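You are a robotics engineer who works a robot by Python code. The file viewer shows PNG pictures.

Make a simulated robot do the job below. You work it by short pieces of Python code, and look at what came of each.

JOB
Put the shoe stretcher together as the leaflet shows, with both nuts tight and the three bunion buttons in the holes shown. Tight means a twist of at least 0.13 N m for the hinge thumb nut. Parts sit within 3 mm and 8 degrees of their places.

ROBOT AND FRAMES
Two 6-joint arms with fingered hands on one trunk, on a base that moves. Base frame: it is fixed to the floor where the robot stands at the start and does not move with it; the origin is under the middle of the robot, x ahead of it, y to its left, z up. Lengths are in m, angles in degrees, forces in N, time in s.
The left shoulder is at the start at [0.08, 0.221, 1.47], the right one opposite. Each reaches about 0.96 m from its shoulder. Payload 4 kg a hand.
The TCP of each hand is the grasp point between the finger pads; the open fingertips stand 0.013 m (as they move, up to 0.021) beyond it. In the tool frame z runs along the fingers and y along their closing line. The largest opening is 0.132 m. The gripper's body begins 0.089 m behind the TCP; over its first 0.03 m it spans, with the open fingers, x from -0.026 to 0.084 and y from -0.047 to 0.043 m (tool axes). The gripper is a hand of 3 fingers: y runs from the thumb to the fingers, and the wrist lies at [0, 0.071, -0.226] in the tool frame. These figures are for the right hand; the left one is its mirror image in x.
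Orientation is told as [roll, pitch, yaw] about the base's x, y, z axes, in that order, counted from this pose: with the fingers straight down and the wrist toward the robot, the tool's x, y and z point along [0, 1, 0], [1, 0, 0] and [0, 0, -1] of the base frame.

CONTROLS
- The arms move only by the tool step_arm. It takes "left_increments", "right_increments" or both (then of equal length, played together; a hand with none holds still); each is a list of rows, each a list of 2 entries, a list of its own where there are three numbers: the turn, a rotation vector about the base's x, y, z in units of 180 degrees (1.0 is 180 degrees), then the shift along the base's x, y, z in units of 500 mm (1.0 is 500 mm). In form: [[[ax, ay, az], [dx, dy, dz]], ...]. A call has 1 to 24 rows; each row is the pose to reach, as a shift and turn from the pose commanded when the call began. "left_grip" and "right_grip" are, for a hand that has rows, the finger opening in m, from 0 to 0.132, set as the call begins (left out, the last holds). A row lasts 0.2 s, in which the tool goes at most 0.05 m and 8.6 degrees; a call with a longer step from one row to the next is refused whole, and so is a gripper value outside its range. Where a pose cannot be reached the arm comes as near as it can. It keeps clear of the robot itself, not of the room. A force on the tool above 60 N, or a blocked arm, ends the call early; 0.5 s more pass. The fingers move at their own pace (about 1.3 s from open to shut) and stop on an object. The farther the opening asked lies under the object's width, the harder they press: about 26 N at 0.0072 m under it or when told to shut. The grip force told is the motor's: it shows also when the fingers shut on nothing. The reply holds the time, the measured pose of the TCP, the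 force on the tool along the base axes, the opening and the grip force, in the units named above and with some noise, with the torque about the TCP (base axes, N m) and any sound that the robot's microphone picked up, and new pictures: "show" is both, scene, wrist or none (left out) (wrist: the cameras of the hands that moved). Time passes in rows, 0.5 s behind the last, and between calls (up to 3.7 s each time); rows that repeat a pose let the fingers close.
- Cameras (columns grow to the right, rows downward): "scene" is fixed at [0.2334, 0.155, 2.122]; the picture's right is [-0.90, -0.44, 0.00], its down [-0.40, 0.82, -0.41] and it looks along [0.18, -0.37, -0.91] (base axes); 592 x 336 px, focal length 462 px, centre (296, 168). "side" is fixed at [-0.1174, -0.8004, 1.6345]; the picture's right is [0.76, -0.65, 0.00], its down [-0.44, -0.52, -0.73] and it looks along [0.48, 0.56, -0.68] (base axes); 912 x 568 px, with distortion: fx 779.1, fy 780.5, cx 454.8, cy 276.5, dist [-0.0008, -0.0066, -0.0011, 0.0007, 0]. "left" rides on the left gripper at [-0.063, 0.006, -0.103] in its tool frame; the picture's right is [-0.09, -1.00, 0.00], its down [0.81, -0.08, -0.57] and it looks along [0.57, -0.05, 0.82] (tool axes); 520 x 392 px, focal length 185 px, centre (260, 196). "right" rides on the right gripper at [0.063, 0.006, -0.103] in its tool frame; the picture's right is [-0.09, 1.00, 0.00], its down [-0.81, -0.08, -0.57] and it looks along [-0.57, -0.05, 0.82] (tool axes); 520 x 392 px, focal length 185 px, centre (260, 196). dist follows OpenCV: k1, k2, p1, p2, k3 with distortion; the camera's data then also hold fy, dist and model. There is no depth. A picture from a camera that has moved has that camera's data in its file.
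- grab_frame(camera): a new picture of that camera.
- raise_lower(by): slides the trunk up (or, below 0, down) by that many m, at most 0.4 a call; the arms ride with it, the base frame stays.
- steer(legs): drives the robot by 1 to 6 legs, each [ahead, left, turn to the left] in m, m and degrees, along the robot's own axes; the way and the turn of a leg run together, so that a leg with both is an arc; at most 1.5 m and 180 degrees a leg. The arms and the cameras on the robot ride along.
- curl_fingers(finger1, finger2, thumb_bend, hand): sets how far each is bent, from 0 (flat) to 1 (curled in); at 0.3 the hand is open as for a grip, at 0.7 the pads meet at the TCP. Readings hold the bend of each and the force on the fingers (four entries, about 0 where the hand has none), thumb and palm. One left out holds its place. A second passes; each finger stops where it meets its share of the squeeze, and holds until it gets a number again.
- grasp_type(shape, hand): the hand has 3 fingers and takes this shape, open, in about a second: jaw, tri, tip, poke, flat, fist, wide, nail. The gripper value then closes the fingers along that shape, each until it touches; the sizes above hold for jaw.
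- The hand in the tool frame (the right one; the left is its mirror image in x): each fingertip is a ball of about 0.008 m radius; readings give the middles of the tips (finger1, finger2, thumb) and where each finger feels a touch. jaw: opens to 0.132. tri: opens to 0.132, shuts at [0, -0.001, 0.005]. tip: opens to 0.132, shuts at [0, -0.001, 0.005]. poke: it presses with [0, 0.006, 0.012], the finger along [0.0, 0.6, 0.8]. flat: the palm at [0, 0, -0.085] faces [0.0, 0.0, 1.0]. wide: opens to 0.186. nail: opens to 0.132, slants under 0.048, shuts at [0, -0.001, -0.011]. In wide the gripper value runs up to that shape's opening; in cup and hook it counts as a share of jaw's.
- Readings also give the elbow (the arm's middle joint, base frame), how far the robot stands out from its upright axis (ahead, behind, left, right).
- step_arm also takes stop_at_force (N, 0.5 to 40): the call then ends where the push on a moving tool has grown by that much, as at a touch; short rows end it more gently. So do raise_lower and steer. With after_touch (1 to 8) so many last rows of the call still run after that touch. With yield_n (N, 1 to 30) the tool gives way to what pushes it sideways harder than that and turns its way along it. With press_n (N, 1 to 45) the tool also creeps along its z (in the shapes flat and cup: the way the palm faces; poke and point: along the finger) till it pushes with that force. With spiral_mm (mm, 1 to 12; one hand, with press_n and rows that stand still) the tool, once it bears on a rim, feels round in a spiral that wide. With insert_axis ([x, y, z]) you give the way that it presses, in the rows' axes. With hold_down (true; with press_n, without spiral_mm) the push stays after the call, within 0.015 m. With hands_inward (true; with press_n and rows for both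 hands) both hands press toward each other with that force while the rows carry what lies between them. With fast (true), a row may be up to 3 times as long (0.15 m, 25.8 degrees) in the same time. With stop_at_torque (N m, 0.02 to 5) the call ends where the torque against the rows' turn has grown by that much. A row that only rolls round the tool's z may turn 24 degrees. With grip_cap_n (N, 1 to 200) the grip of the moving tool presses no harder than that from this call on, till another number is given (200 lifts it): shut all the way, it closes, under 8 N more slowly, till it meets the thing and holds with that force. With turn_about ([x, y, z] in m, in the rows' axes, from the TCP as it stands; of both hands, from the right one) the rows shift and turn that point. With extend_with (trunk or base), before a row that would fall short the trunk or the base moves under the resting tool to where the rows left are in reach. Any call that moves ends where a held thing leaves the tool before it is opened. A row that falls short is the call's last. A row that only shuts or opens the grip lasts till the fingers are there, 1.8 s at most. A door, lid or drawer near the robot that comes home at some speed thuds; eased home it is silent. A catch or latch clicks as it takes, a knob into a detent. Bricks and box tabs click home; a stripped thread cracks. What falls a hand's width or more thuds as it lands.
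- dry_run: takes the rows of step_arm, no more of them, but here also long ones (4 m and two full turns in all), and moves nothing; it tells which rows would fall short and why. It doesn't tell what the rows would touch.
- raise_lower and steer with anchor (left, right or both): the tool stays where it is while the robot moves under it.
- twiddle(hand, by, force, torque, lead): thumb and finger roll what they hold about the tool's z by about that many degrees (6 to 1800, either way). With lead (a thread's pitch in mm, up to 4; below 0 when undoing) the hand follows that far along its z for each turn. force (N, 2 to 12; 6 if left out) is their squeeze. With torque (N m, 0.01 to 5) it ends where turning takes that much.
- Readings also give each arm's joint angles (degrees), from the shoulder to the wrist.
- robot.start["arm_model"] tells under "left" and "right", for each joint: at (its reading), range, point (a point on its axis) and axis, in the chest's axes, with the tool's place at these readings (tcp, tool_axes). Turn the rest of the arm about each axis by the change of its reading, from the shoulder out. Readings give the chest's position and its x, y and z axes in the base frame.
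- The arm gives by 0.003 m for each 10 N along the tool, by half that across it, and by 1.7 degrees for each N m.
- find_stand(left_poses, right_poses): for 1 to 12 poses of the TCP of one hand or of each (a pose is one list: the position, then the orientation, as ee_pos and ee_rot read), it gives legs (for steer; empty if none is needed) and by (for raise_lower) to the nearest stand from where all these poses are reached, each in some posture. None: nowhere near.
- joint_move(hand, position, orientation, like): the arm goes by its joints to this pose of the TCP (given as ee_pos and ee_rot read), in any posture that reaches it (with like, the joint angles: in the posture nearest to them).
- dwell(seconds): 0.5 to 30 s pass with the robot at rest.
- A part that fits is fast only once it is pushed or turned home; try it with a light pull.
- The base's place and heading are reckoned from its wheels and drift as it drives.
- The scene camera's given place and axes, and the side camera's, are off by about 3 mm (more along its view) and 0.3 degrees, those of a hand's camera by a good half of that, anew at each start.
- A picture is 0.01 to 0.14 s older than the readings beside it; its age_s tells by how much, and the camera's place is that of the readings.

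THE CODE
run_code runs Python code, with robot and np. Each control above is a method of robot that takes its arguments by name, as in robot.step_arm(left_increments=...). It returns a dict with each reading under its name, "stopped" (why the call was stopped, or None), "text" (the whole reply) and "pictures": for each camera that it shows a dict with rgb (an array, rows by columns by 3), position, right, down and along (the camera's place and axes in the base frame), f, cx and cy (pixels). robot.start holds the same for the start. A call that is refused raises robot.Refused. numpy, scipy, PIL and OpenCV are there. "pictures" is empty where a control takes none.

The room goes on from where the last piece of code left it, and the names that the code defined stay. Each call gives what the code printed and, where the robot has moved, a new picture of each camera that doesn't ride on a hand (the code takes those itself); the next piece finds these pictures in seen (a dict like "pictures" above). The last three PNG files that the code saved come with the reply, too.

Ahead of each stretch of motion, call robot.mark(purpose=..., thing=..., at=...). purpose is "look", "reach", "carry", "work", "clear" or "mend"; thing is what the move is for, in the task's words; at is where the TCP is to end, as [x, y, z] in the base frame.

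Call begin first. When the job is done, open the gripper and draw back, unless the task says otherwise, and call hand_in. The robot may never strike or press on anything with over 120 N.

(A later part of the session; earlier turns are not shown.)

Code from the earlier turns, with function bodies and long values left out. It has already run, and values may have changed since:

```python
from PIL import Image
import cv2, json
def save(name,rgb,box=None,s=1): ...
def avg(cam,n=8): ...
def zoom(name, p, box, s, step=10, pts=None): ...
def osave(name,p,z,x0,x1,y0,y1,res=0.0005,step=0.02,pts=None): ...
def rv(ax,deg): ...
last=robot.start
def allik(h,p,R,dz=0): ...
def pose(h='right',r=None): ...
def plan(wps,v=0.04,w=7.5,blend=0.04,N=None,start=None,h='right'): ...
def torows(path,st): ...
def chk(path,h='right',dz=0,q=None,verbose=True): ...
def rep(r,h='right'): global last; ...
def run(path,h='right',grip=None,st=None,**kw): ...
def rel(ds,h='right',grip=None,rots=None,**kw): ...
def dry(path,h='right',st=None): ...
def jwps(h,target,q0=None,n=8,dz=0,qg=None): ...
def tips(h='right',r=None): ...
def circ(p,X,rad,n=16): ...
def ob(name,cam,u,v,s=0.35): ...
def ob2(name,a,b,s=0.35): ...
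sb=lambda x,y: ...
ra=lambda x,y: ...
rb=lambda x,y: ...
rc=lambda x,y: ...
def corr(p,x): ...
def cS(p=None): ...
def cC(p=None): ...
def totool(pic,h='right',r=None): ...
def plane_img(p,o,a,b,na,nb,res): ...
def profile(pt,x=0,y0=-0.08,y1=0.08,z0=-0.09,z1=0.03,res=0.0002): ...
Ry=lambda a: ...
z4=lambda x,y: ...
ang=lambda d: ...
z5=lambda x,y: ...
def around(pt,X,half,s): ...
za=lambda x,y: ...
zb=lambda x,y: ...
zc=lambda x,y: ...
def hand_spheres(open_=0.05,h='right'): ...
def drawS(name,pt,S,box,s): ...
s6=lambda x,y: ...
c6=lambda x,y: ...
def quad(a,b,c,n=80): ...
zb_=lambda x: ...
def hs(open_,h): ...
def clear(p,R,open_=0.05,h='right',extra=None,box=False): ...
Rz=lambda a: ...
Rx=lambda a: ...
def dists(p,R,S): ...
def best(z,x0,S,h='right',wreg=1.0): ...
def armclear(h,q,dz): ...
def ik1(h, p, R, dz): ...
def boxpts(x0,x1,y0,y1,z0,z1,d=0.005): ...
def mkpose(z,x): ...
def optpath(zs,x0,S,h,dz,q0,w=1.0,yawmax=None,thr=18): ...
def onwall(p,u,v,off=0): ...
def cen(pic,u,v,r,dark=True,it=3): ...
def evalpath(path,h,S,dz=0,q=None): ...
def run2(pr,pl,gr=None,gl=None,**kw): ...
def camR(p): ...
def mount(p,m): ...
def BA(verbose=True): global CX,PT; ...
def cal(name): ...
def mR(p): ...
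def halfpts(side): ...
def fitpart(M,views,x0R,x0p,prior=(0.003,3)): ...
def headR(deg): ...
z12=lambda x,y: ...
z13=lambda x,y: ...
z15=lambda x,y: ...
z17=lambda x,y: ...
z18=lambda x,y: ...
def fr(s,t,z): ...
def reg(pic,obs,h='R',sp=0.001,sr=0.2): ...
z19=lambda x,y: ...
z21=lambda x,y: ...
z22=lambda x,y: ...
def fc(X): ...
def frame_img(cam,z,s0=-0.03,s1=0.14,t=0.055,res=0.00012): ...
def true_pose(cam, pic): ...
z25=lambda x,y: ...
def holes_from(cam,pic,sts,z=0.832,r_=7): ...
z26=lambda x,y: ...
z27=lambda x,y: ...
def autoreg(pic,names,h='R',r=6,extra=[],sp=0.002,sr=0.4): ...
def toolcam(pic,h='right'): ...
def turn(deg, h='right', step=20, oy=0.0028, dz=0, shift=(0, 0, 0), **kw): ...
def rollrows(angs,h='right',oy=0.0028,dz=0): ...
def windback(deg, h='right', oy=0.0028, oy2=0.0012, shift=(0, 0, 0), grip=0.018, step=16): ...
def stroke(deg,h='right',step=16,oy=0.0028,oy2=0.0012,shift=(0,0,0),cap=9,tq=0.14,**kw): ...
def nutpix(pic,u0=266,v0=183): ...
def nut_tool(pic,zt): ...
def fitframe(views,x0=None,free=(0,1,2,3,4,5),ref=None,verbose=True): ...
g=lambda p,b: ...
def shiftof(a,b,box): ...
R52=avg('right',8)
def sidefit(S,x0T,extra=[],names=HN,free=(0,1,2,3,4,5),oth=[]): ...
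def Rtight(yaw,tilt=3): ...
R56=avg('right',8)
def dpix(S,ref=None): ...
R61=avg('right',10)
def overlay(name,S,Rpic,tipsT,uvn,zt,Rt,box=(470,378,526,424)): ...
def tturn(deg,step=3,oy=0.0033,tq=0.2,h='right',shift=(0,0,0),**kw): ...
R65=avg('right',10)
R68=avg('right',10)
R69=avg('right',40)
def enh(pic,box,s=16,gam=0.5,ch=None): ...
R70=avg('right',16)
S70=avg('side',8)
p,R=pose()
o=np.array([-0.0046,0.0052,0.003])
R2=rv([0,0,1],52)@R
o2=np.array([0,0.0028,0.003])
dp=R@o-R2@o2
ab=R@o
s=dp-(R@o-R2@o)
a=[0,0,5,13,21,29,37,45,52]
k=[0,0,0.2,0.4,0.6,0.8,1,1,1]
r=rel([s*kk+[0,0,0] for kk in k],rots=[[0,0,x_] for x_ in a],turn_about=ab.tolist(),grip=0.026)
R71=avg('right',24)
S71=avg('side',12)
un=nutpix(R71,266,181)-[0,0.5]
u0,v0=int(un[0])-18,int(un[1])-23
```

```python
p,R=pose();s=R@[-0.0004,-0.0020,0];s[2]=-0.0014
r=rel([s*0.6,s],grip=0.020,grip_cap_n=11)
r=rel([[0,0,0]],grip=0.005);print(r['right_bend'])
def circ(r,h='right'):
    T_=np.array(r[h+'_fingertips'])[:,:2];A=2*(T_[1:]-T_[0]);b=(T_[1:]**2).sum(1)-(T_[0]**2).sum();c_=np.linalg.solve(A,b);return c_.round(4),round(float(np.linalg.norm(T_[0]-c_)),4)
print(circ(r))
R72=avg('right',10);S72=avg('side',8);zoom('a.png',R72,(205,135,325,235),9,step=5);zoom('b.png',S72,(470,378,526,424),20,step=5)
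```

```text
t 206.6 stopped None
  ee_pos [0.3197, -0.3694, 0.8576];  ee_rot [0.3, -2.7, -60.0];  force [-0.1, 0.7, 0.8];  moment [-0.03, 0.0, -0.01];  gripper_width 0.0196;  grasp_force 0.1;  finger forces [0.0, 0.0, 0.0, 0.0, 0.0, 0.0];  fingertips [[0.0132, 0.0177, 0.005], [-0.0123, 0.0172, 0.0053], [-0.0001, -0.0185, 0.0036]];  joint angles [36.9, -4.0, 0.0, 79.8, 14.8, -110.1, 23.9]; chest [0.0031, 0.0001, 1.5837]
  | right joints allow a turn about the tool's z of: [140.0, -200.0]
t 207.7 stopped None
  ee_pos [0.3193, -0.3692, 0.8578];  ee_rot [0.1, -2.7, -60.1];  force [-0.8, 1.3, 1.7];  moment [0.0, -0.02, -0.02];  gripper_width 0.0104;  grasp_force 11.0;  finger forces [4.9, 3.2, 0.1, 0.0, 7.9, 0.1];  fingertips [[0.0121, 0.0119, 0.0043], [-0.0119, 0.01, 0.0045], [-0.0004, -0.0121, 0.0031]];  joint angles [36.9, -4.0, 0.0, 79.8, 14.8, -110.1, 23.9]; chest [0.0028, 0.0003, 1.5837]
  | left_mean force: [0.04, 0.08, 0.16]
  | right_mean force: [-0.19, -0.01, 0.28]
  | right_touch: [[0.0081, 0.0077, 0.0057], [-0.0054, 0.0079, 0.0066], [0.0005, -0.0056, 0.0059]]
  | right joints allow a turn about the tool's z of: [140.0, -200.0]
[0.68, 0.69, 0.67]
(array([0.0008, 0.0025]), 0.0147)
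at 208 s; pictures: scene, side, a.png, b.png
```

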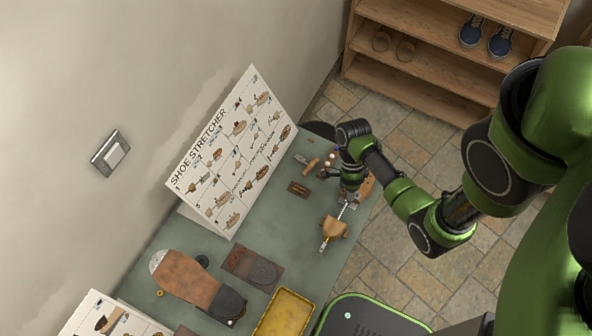

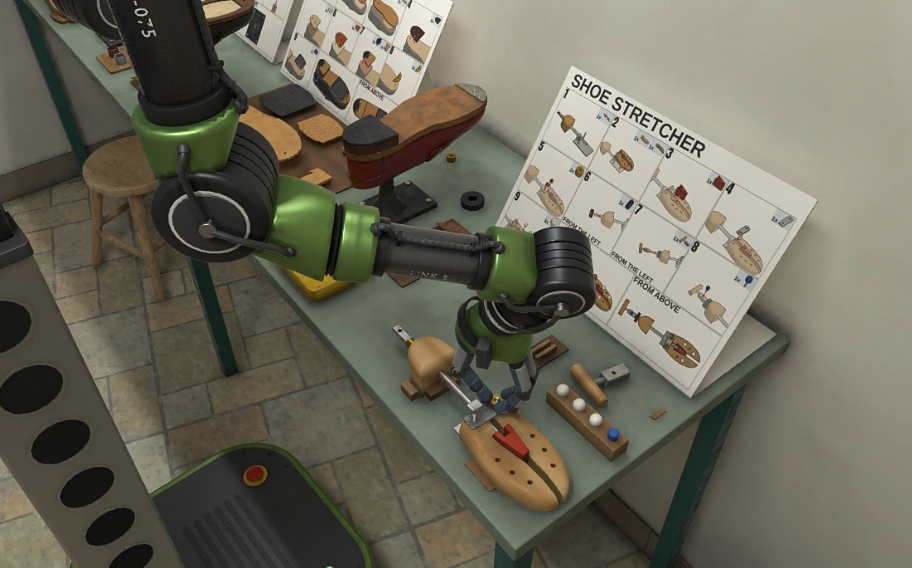

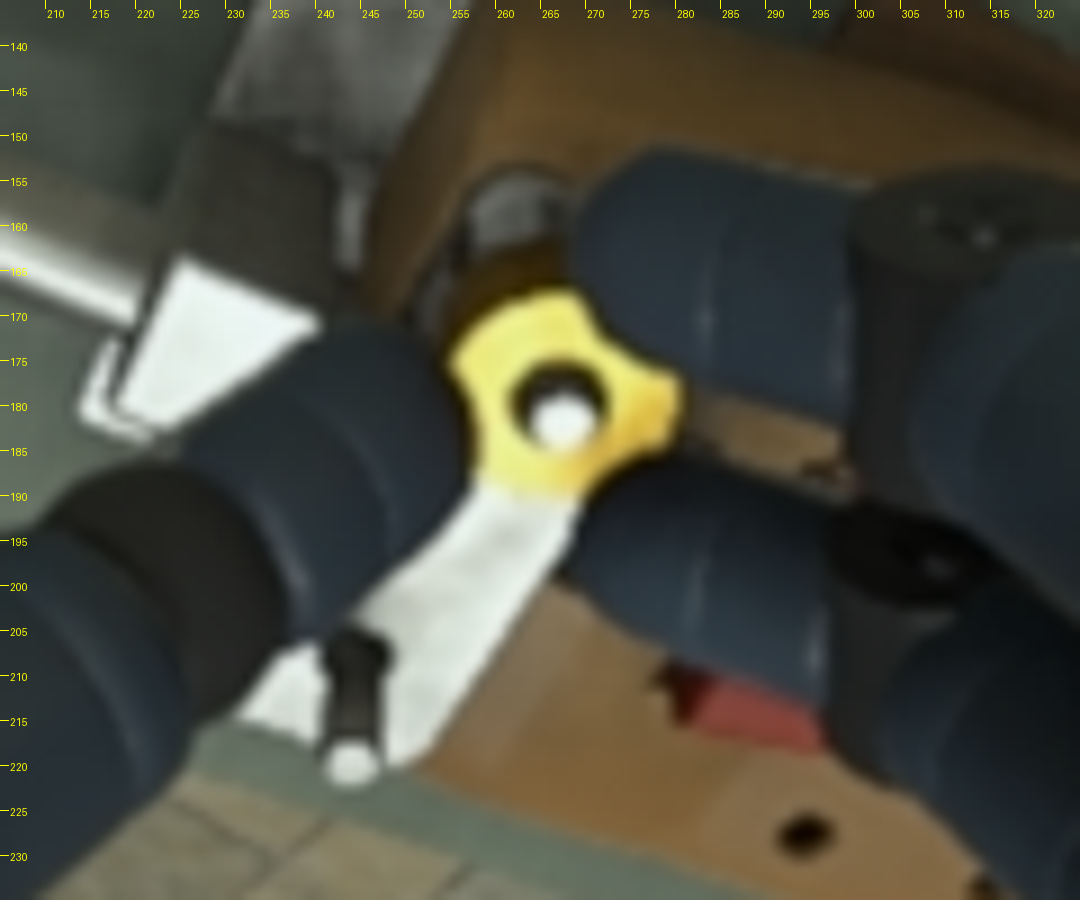

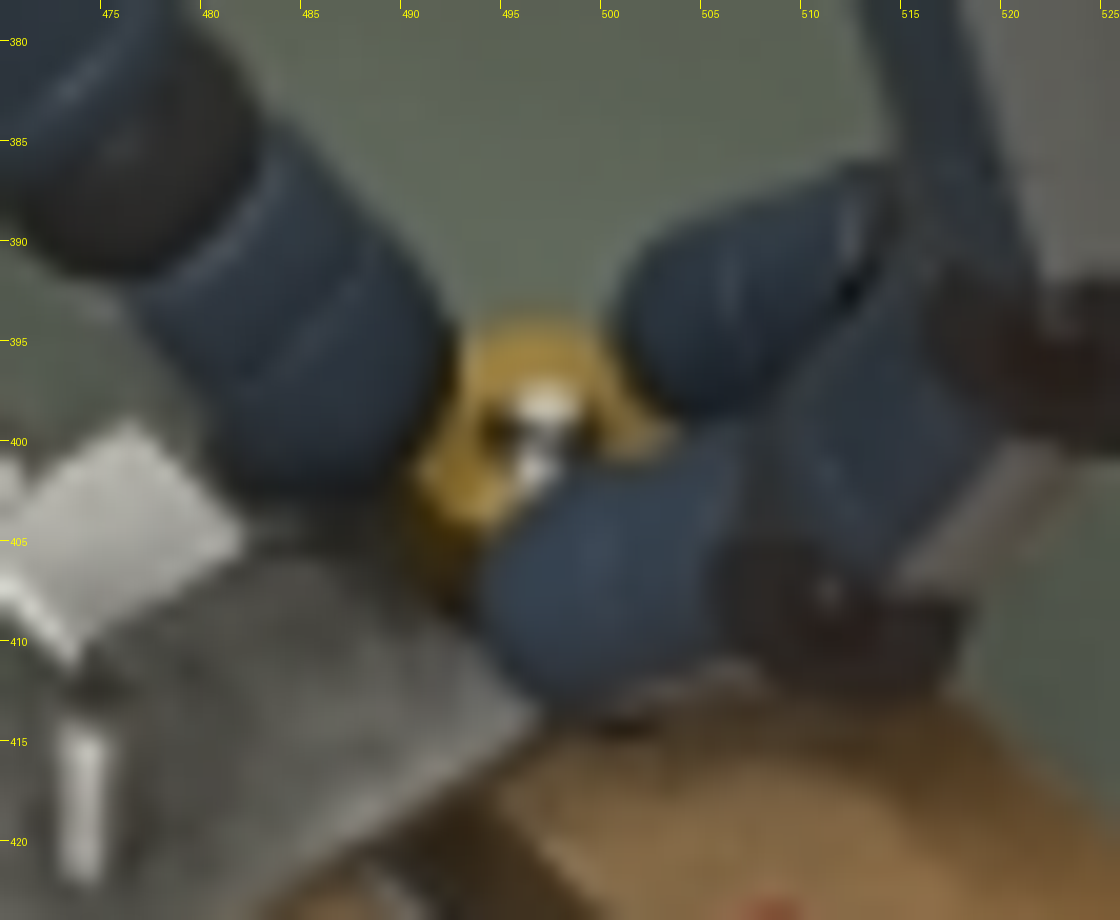

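```python
p,R=pose();a=np.r_[5,np.arange(13,130,8.2),134]
r=rel([[0,0,-0.0012*min(1,x_/70)] for x_ in a],rots=[[0,0,-x_] for x_ in a],turn_about=(R@[0.0004,0.0028,0.004]).tolist(),stop_at_torque=0.15);print(r['right_bend'],circ(r))
R73=avg('right',10);S73=avg('side',8);zoom('a.png',R73,(205,135,325,235),9,step=5);zoom('b.png',S73,(470,378,526,424),20,step=5);dpix(S73)
```

```text
t 212.0 stopped None
  ee_pos [0.3252, -0.3741, 0.8594];  ee_rot [0.3, -2.4, 166.1];  force [-2.7, -4.0, 7.4];  moment [-0.02, 0.09, 0.11];  gripper_width 0.009;  grasp_force 5.3;  finger forces [8.5, 6.5, 0.0, 0.0, 2.6, 0.0];  fingertips [[0.0116, 0.007, 0.0038], [-0.0126, 0.0145, 0.0052], [0.0002, -0.01, 0.0023]];  joint angles [36.5, -19.2, 0.0, 93.4, 20.8, -40.6, 145.4]; chest [0.0008, -0.0006, 1.585]
  | right_touch: [[0.0071, 0.0061, 0.008], [-0.0078, 0.0106, 0.0086], [-0.0009, -0.005, 0.0073]]
  | right joints allow a turn about the tool's z of: [10.0, -140.0]
[0.71, 0.66, 0.68] (array([-0.0025,  0.0042]), 0.0144)
hA1 [ 1.25 -0.18] hA2 [ 1.17 -0.16] hA3 [ 1.4  -0.26] hB1 [ 0.9  -0.25] hB2 [ 1.09 -0.13] hB3 [ 1.08 -0.12] tang [ 1.7  -0.76]
at 212 s; pictures: scene, side, a.png, b.png
```

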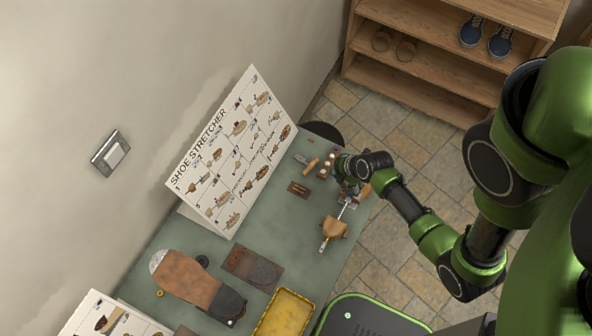

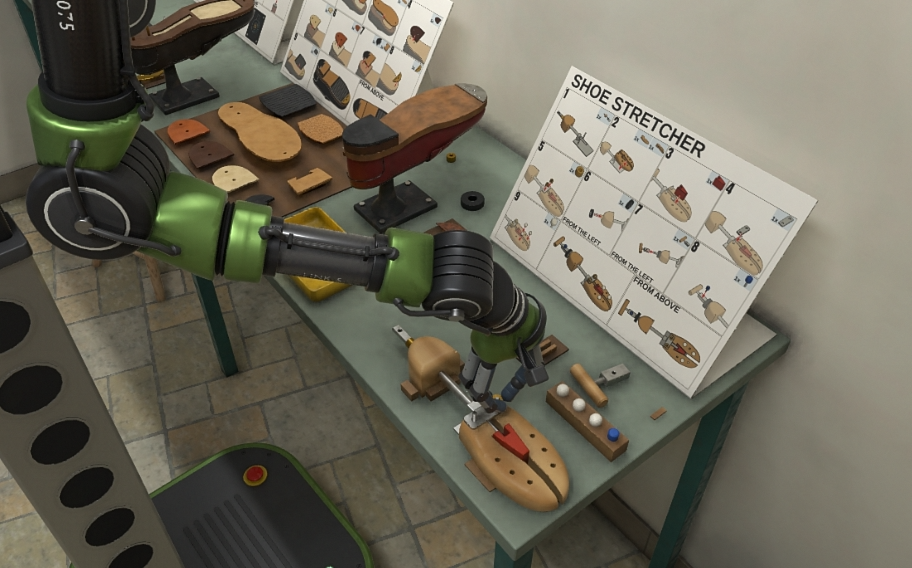

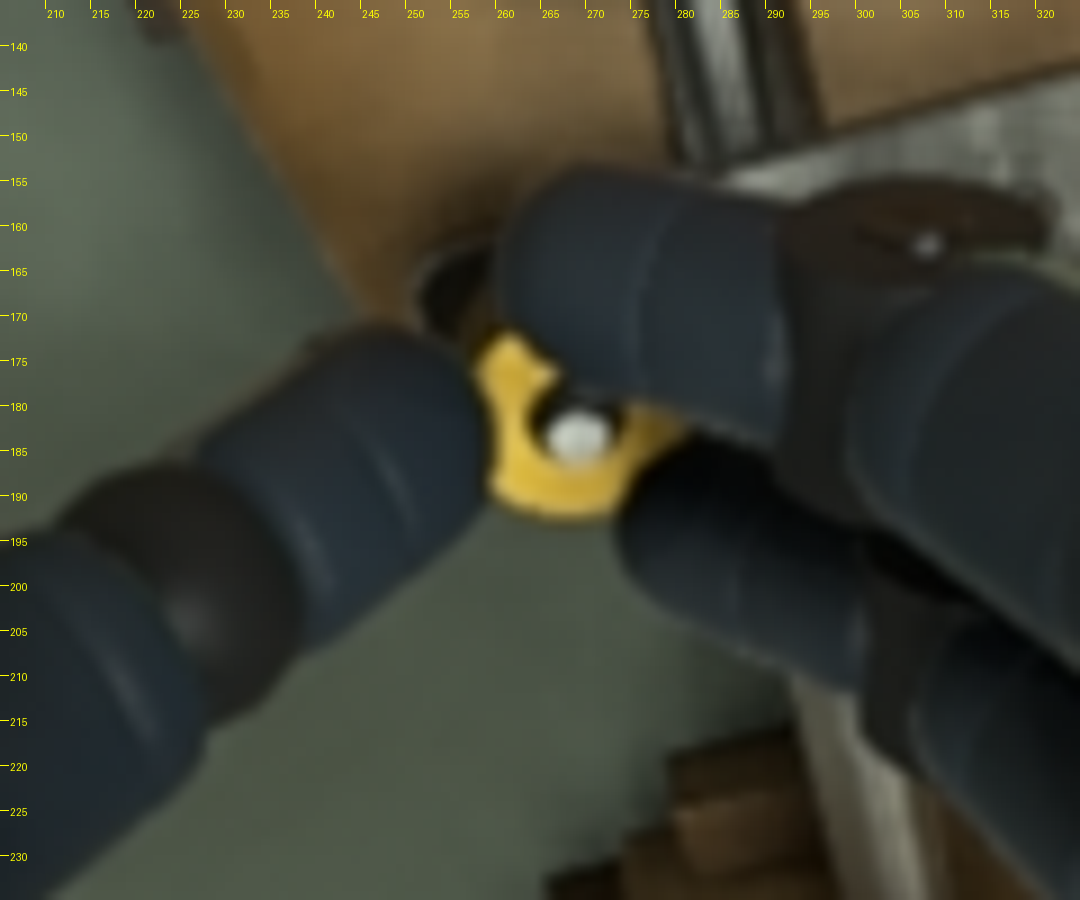

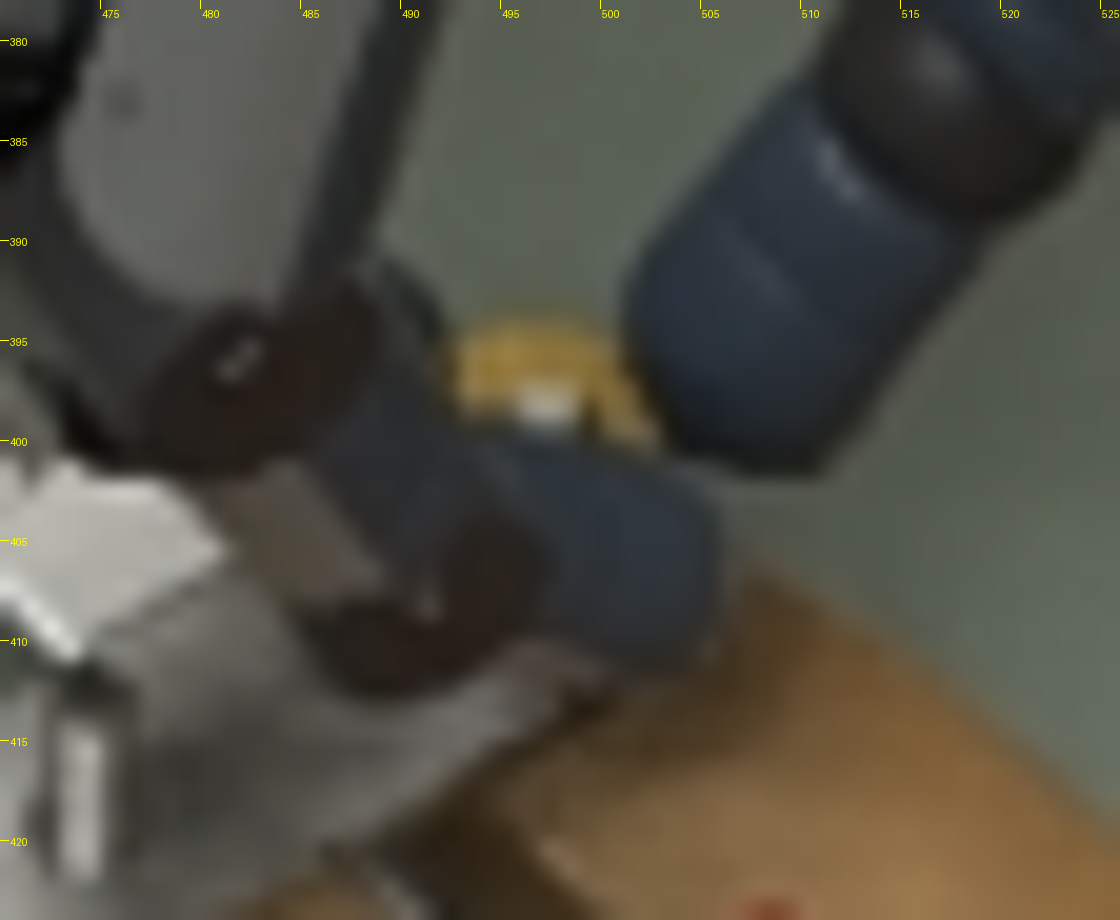

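```python
p,R=pose();a=np.r_[0,0,8,np.arange(28,125,22),134]
r=rel([[0,0,0.0012]]*len(a),rots=[[0,0,x_] for x_ in a],turn_about=(R@[0.0004,0.0028,0.004]).tolist(),grip=0.023,fast=True,grip_cap_n=5)
R74=avg('right',24);S74=avg('side',12)
un=nutpix(R74,266,181)-[0,0.5];print(un)
overlay('b.png',S74,R74,last['right_fingertips'],un,0.0035,pose()[1])
u0,v0=int(un[0])-18,int(un[1])-23
Image.fromarray(np.hstack([enh(R71,(245,157,281,195)),enh(R74,(u0,v0,u0+36,v0+38))])).save('c.png');dpix(S74)
```

```text
t 214.4 stopped None
  ee_pos [0.3195, -0.3693, 0.8567];  ee_rot [0.0, -2.7, -59.9];  force [-0.3, -0.8, 0.0];  moment [0.0, -0.02, 0.02];  gripper_width 0.0223;  grasp_force 0.1;  finger forces [0.0, 0.1, 0.0, 0.0, 0.0, 0.1];  fingertips [[0.012, 0.0195, 0.0053], [-0.0117, 0.0204, 0.0063], [0.0, -0.0194, 0.0038]];  joint angles [36.8, -3.8, 0.0, 79.5, 14.7, -110.1, 23.7]; chest [0.0021, -0.0007, 1.5855]
  | right joints allow a turn about the tool's z of: [140.0, -200.0]
[264.0208 180.5771]
[0.0001 0.0009 0.0035]
hA1 [ 0.68 -0.91] hA2 [ 0.65 -1.08] hA3 [ 0.47 -1.01] hB1 [ 0.22 -1.07] hB2 [ 0.37 -0.97] hB3 [-0.   -0.93] tang [ 1.01 -1.45]
at 214 s; pictures: scene, side, b.png, c.png
```

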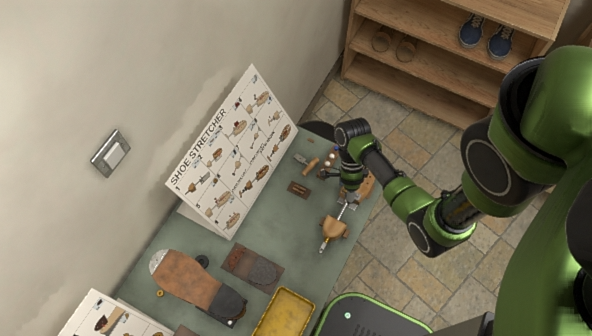

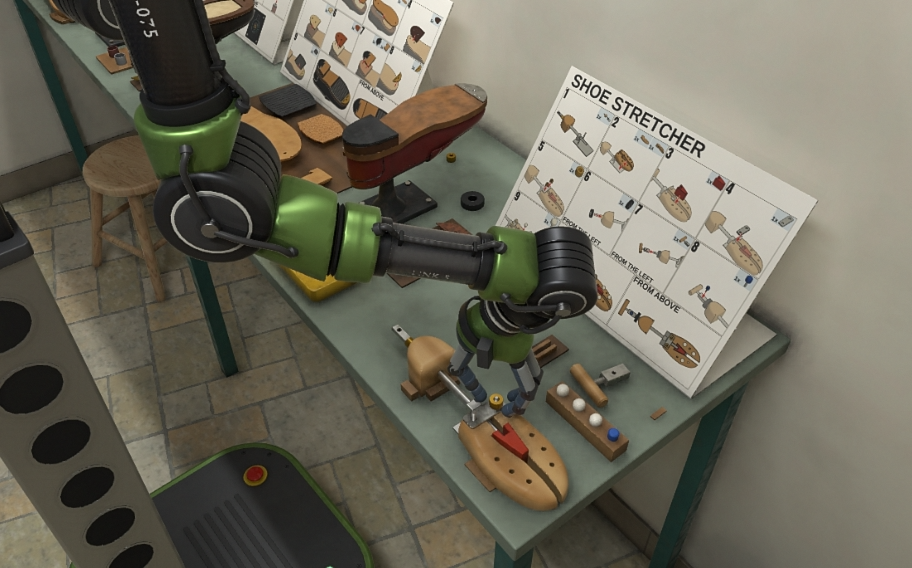

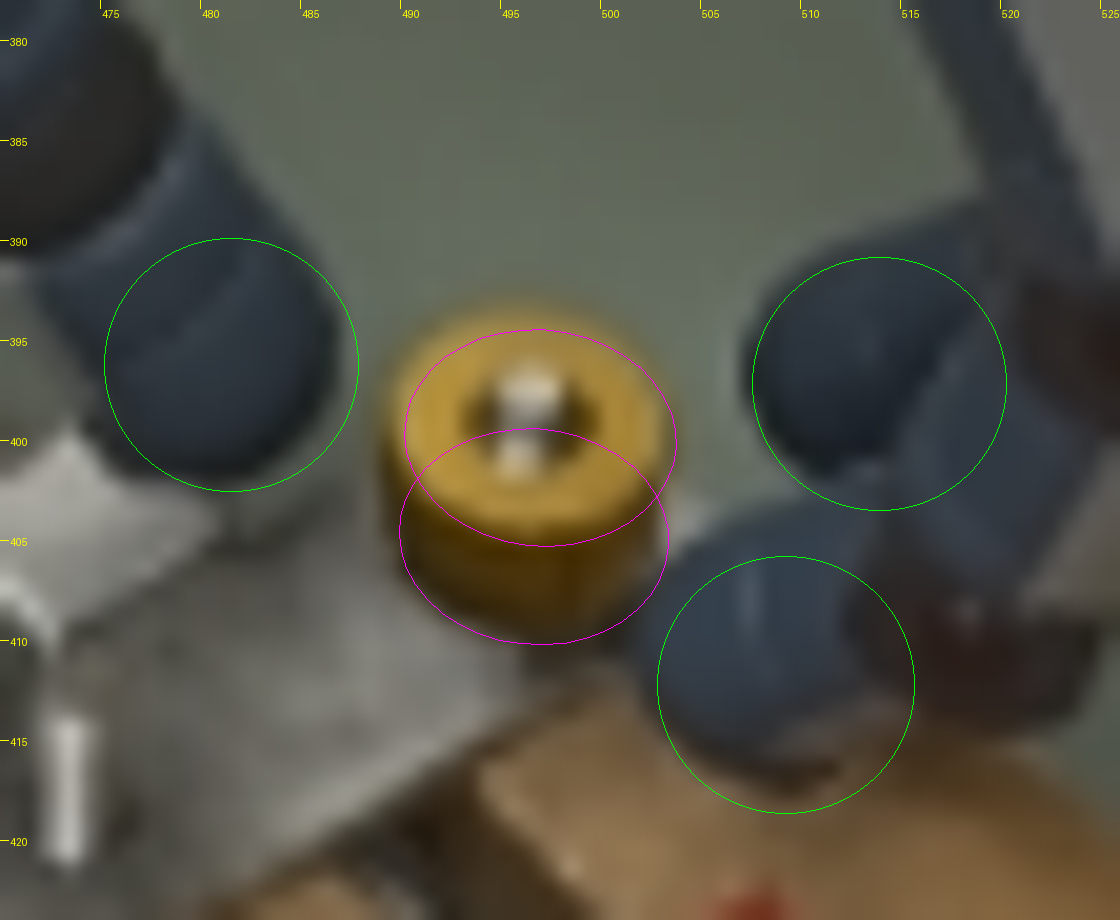

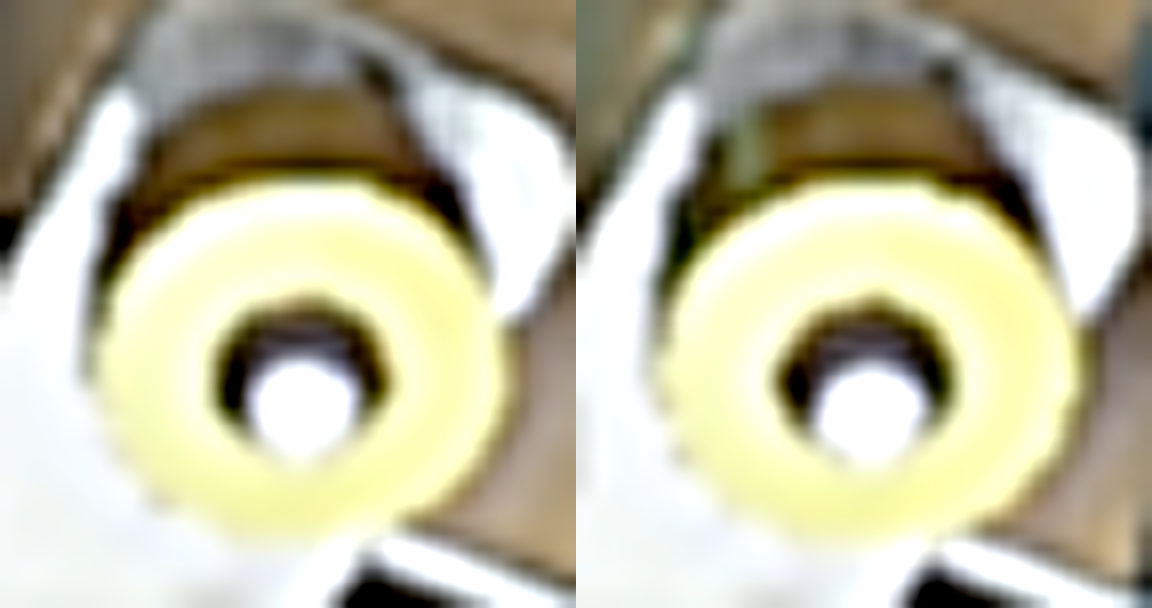

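```python
p,R=pose();s=R@[-0.0004,-0.0018,0];s[2]=0
r=rel([s],grip=0.018)
r=rel([[0,0,0]],grip=0.006,grip_cap_n=4);print(circ(r))
r=rel([[0,0,-0.0012*k] for k in(1,2,3)]+[[0,0,-0.0036]]);print(r['right_bend'],circ(r))
R75=avg('right',10);S75=avg('side',8);zoom('a.png',R75,(205,135,325,235),9,step=5);zoom('b.png',S75,(470,378,526,424),20,step=5)
```

```text
t 215.0 stopped None
  ee_pos [0.3189, -0.3677, 0.8578];  ee_rot [0.0, -2.7, -59.9];  force [0.4, 0.2, 0.3];  moment [0.01, -0.02, 0.0];  gripper_width 0.0174;  grasp_force 0.1;  finger forces [0.0, 0.0, 0.0, 0.0, 0.1, 0.1];  fingertips [[0.012, 0.0165, 0.0051], [-0.0115, 0.0167, 0.0057], [0.0002, -0.0181, 0.0048]];  joint angles [36.7, -4.2, 0.0, 80.0, 14.7, -110.1, 23.8]; chest [0.0019, -0.0006, 1.5855]
  | right joints allow a turn about the tool's z of: [140.0, -200.0]
t 215.9 stopped None
  ee_pos [0.3192, -0.3679, 0.8579];  ee_rot [0.1, -2.7, -59.9];  force [0.6, -0.5, 0.4];  moment [-0.03, -0.02, 0.0];  gripper_width 0.0088;  grasp_force 3.2;  finger forces [2.3, 1.0, 0.0, 0.0, 2.7, 0.1];  fingertips [[0.0114, 0.014, 0.0059], [-0.0123, 0.0117, 0.0053], [-0.0001, -0.0132, 0.0043]];  joint angles [36.7, -4.2, 0.0, 80.0, 14.8, -110.1, 23.9]; chest [0.002, -0.0007, 1.5855]
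  | left_mean force: [-0.18, -0.05, -0.01]
  | right_mean force: [0.55, -0.2, 0.05]
  | right_touch: [[0.0074, 0.0089, 0.0058], [-0.0058, 0.0065, 0.0059], [-0.0004, -0.0061, 0.0045]]
  | right joints allow a turn about the tool's z of: [140.0, -200.0]
(array([0.0005, 0.0026]), 0.0158)
t 216.9 stopped None
  ee_pos [0.3184, -0.3671, 0.8553];  ee_rot [0.1, -2.6, -59.7];  force [0.2, 1.2, 4.5];  moment [0.0, 0.06, 0.07];  gripper_width 0.0081;  grasp_force 3.4;  finger forces [0.0, 0.0, 0.0, 0.0, 0.1, 0.0];  fingertips [[0.0119, 0.012, 0.005], [-0.0116, 0.0086, 0.0044], [0.0004, -0.0112, 0.0035]];  joint angles [36.7, -4.0, 0.0, 79.4, 14.7, -109.8, 23.6]; chest [0.0029, 0.0013, 1.5843]
  | right joints allow a turn about the tool's z of: [140.0, -200.0]
[0.68, 0.69, 0.67] (array([0.0012, 0.0028]), 0.0141)
at 217 s; pictures: scene, side, a.png, b.png
```

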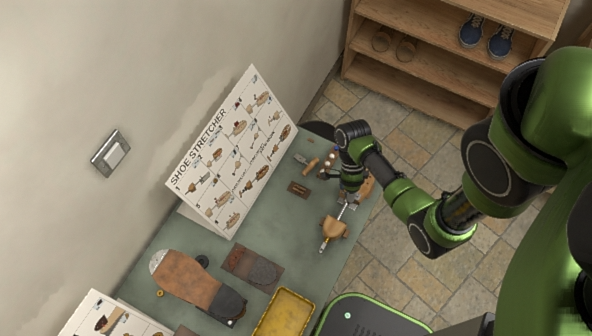

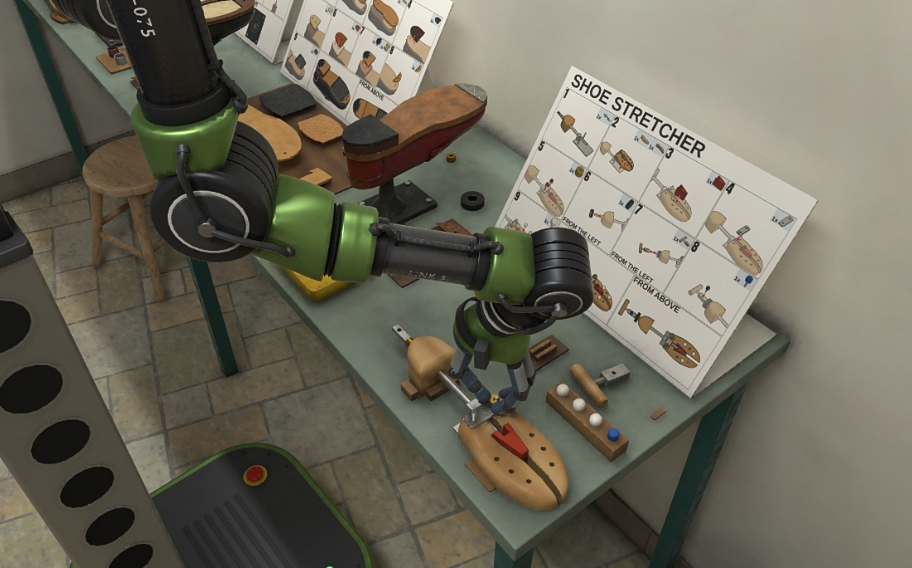

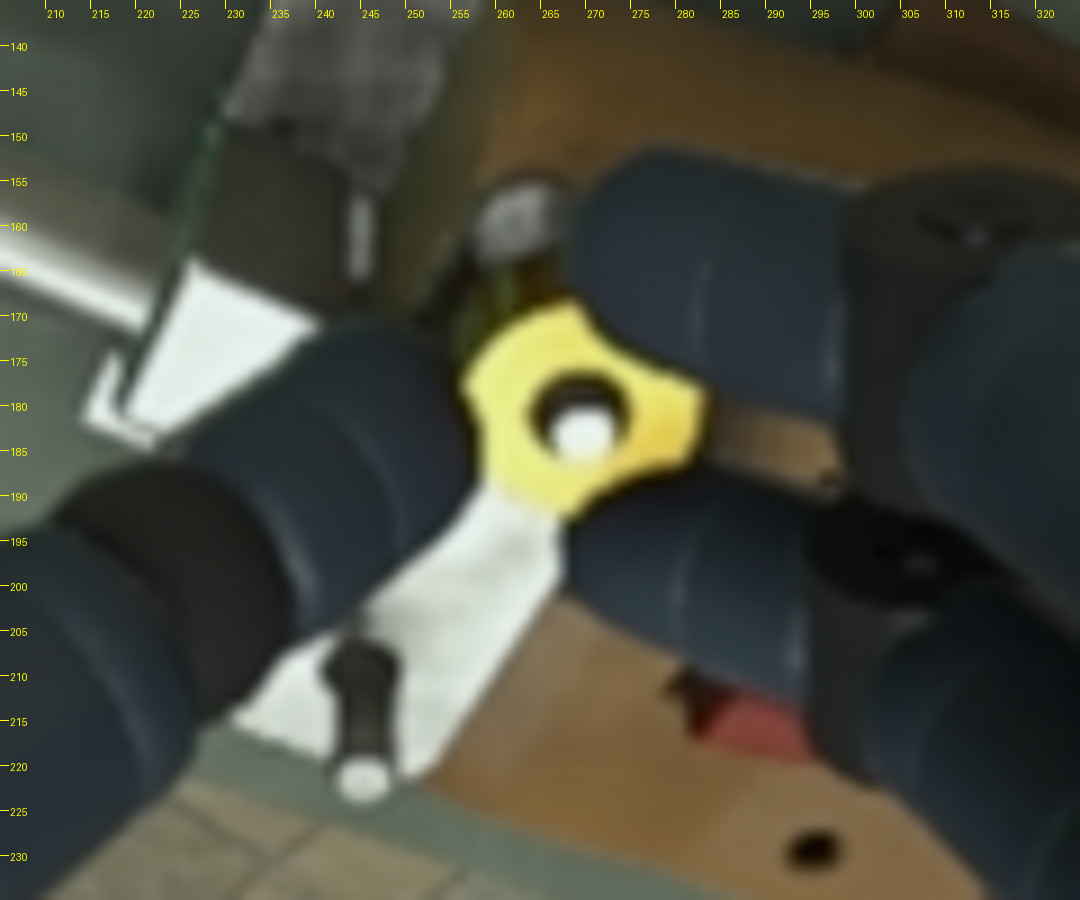

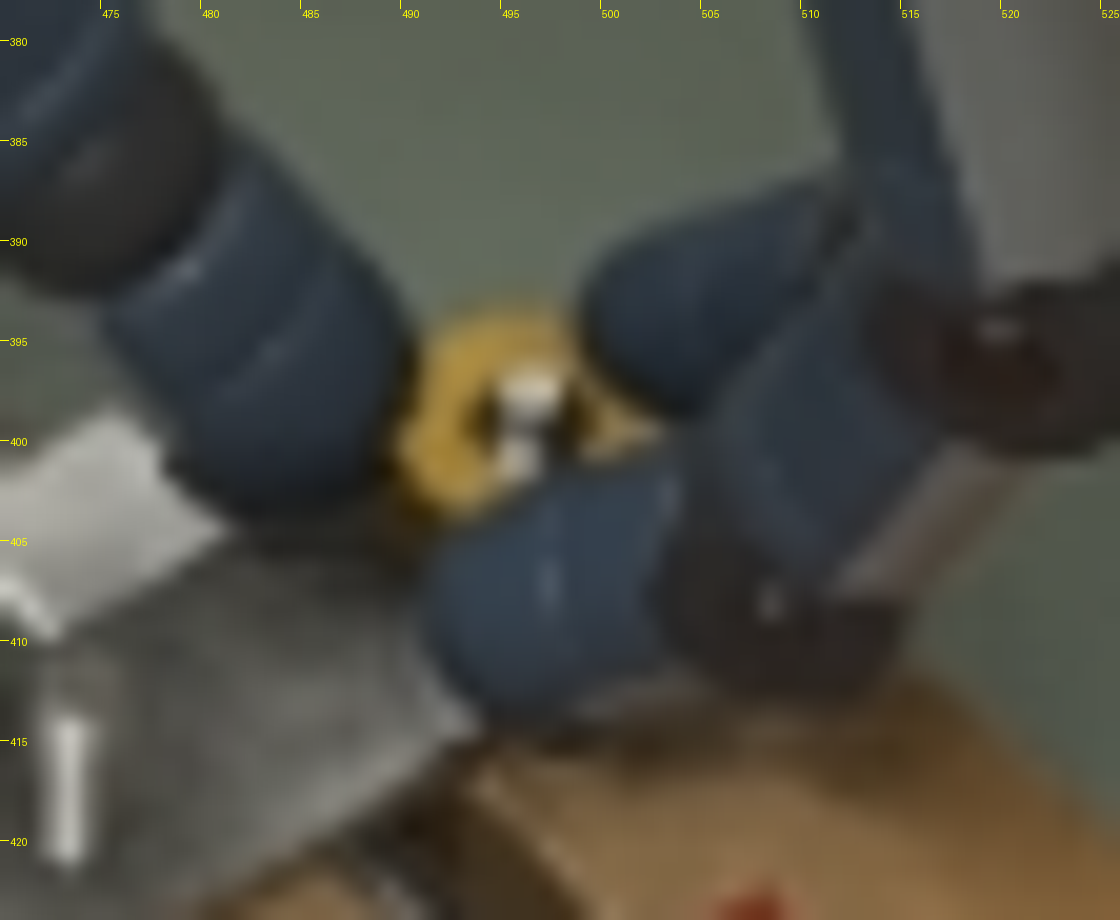

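```python
p,R=pose();s=R@[0.0003,0.0006,0];s[2]=0
r=rel([[0,0,0.001],s+[0,0,0.005],s+[0,0,0.010]],grip=0.019,grip_cap_n=200)
r=rep(robot.curl_fingers(hand='right',finger1=0.695,finger2=0.695,thumb_bend=0.688));print(r['right_bend'],circ(r))
R76=avg('right',10);S76=avg('side',8);zoom('a.png',R76,(205,135,325,235),9,step=5);zoom('b.png',S76,(470,378,526,424),20,step=5)
```

```text
t 217.8 stopped None
  ee_pos [0.3191, -0.3696, 0.8646];  ee_rot [0.1, -2.7, -59.8];  force [0.3, 0.1, 1.2];  moment [0.02, 0.0, -0.02];  gripper_width 0.0185;  grasp_force 0.0;  finger forces [0.1, 0.0, 0.0, 0.0, 0.0, 0.0];  fingertips [[0.0124, 0.0173, 0.0052], [-0.0119, 0.0167, 0.0066], [-0.0003, -0.0182, 0.0045]];  joint angles [36.8, -4.5, 0.0, 81.4, 14.8, -111.2, 24.1]; chest [0.002, -0.0005, 1.5854]
  | right joints allow a turn about the tool's z of: [140.0, -200.0]
t 219.2 stopped None
  ee_pos [0.3193, -0.3687, 0.8637];  ee_rot [0.1, -2.8, -59.9];  force [2.2, -1.3, 0.5];  moment [-0.01, 0.0, -0.03];  gripper_width 0.0098;  grasp_force 0.7;  finger forces [1.5, 0.0, 0.1, 0.0, 0.0, 0.0];  fingertips [[0.0121, 0.0087, 0.0058], [-0.0119, 0.0093, 0.0062], [0.0001, -0.012, 0.0042]];  joint angles [36.8, -4.5, 0.0, 81.5, 14.8, -111.2, 24.1]; chest [0.0023, -0.0007, 1.5854]
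  | left_mean force: [0.09, -0.03, -0.15]
  | right_mean force: [0.51, -0.48, 0.14]
  | right_touch: [[0.0068, 0.0071, 0.0136], -, -]
[0.69, 0.69, 0.68] (array([-0.0001,  0.0019]), 0.0139)
at 219 s; pictures: scene, side, a.png, b.png
```

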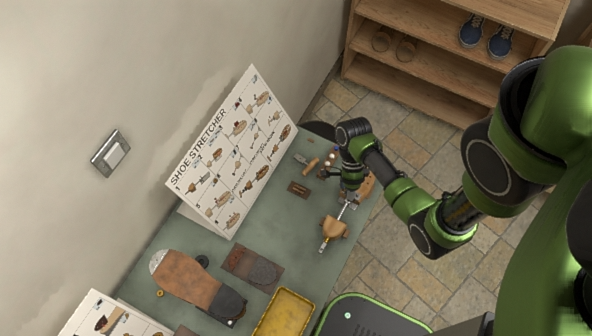

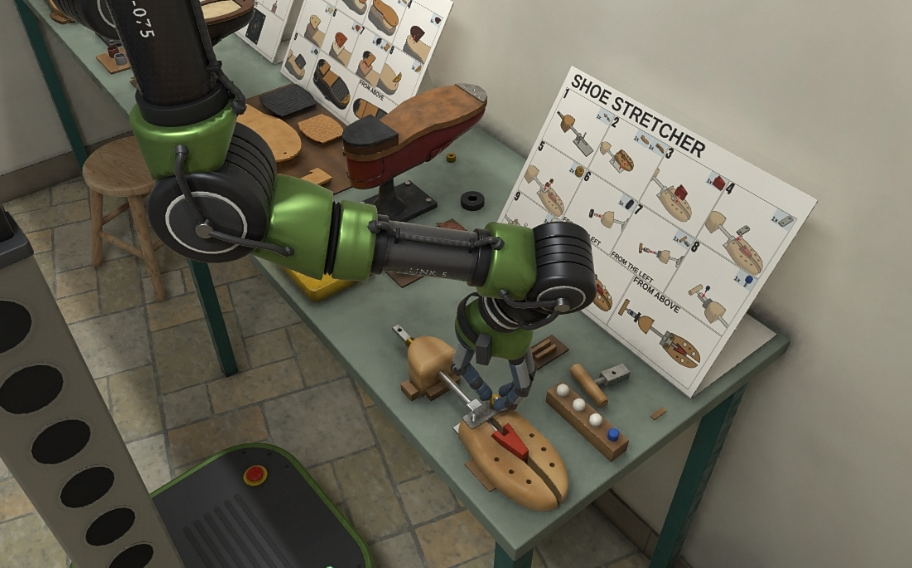

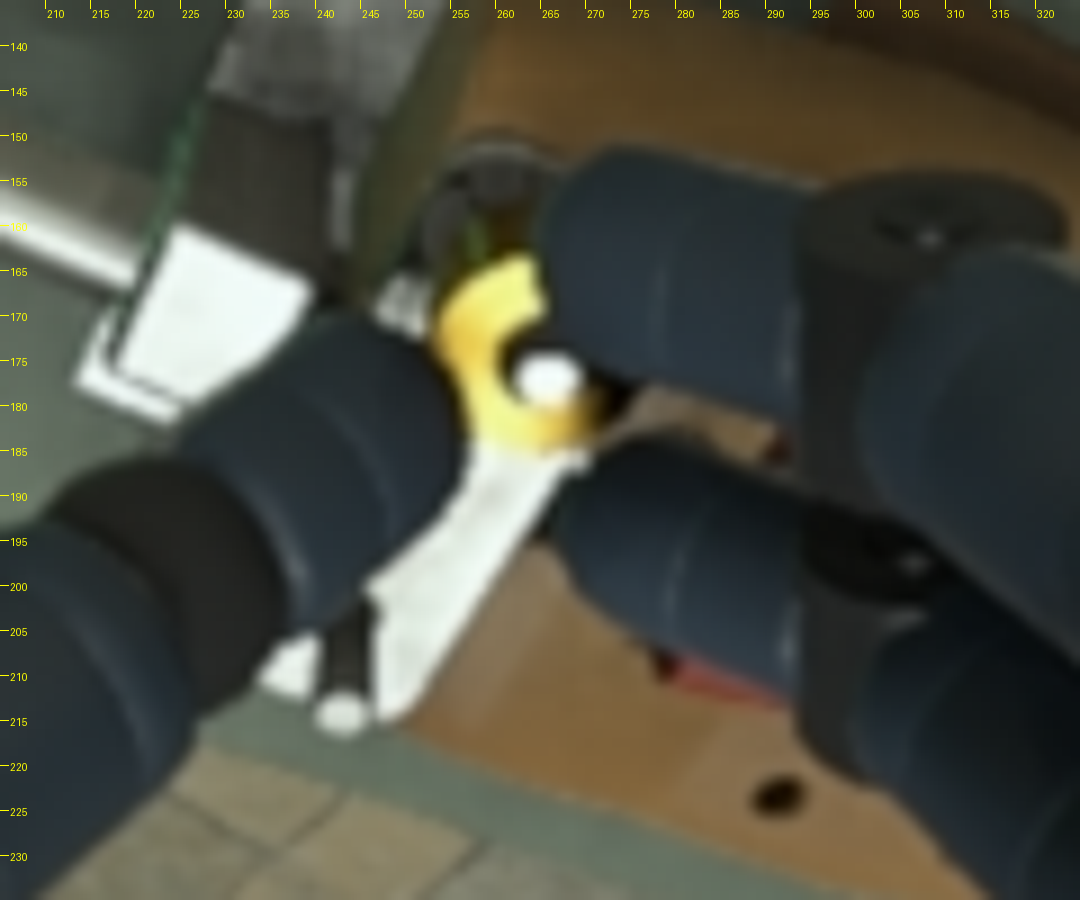

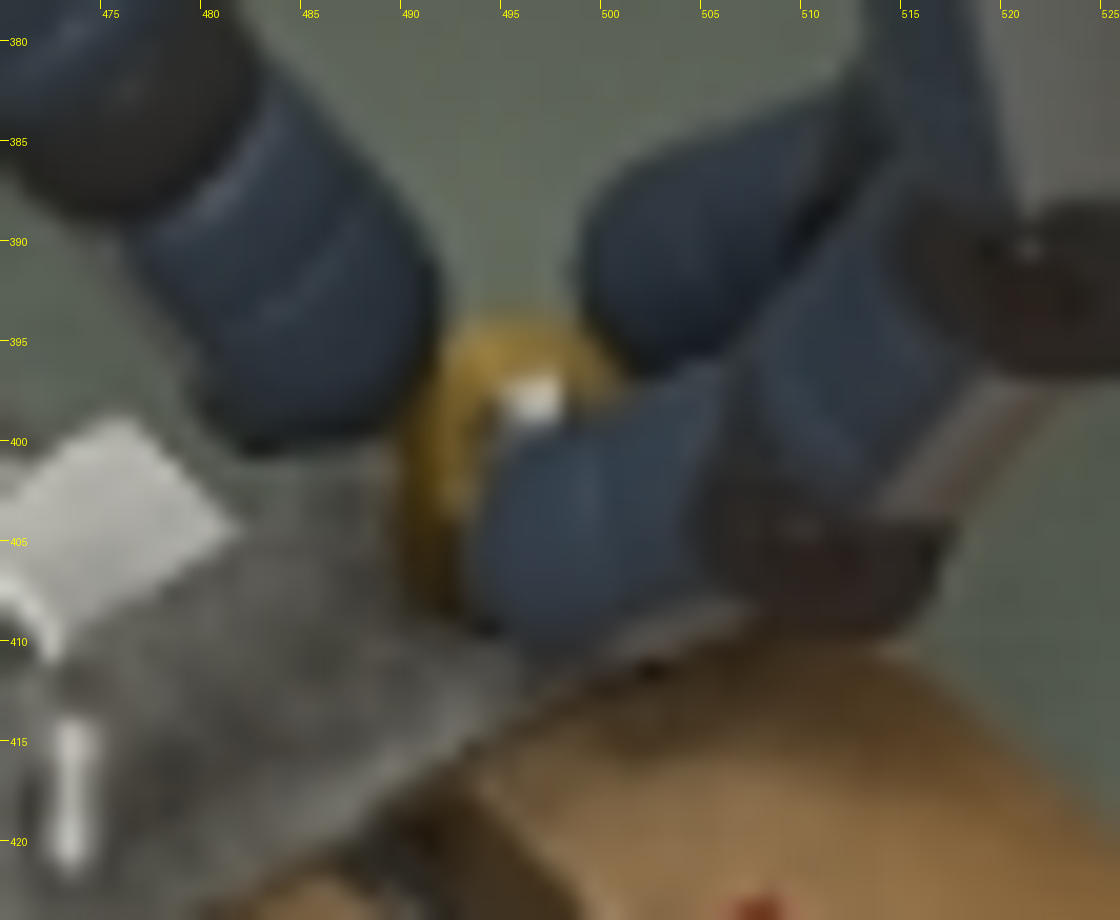

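```python
import inspect
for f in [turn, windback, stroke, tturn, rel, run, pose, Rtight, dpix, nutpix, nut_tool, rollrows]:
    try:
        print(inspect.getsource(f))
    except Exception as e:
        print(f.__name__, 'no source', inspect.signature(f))
S=avg('side',4); Rr=avg('right',4)
save('r.png',Rr) if False else None
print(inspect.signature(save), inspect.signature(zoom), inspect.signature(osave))
print(last.keys() if isinstance(last,dict) else type(last))
```

```text
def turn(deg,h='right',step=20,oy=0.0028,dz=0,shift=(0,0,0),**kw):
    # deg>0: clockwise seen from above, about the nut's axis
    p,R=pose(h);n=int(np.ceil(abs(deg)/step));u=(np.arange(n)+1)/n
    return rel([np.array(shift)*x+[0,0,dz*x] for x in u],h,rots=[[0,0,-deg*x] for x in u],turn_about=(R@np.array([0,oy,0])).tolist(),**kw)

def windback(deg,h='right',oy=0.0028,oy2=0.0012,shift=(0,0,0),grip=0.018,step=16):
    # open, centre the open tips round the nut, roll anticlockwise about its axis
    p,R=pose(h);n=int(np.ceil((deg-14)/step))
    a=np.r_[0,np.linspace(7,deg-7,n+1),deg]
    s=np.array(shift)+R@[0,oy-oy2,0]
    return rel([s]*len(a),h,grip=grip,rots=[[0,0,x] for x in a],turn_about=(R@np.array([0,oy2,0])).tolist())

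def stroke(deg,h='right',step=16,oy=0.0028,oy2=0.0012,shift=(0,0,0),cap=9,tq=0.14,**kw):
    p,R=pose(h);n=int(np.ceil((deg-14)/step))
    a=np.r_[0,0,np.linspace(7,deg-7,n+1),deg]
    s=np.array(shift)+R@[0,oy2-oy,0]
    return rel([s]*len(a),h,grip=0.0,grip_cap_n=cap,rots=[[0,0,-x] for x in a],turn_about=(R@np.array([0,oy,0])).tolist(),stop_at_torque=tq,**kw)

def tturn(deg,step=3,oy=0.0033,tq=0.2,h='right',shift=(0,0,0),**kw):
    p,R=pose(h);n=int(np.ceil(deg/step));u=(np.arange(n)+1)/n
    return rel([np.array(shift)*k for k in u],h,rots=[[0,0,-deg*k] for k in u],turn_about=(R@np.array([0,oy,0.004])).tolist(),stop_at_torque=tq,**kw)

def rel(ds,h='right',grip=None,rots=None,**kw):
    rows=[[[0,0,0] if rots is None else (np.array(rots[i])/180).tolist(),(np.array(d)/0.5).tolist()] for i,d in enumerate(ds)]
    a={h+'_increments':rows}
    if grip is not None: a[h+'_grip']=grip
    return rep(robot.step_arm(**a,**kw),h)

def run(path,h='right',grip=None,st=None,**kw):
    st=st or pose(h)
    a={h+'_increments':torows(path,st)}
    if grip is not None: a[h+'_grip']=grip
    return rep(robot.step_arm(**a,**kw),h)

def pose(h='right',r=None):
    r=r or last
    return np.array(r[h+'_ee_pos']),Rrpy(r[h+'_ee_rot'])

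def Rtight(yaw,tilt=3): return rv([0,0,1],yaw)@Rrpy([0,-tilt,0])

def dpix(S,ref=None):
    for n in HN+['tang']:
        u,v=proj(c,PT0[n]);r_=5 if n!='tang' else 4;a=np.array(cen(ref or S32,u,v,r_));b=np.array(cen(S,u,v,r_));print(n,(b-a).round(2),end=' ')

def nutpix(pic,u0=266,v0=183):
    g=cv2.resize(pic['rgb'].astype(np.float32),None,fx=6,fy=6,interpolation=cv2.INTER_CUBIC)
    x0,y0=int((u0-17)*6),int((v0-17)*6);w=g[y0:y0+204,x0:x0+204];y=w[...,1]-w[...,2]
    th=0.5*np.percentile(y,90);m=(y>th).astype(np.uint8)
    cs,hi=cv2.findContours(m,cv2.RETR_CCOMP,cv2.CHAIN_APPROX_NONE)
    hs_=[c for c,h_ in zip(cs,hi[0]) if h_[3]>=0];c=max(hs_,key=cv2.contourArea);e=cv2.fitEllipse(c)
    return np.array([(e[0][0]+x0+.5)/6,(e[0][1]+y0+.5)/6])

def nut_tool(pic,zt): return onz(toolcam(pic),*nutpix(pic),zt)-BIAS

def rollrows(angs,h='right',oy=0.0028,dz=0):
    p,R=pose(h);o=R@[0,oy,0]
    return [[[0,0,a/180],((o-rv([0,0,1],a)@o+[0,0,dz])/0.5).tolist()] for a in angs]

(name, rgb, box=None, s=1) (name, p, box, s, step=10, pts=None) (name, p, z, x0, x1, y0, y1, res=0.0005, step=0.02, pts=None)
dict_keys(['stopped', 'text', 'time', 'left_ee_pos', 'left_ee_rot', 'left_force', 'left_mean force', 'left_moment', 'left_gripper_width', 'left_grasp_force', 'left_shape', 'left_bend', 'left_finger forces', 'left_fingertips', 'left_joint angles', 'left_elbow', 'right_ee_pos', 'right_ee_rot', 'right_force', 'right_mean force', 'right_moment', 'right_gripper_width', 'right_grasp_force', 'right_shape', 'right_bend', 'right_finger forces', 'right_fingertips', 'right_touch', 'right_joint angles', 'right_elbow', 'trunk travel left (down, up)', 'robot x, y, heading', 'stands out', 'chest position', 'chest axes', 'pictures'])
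at 219 s; pictures: none, as the robot has not moved
```

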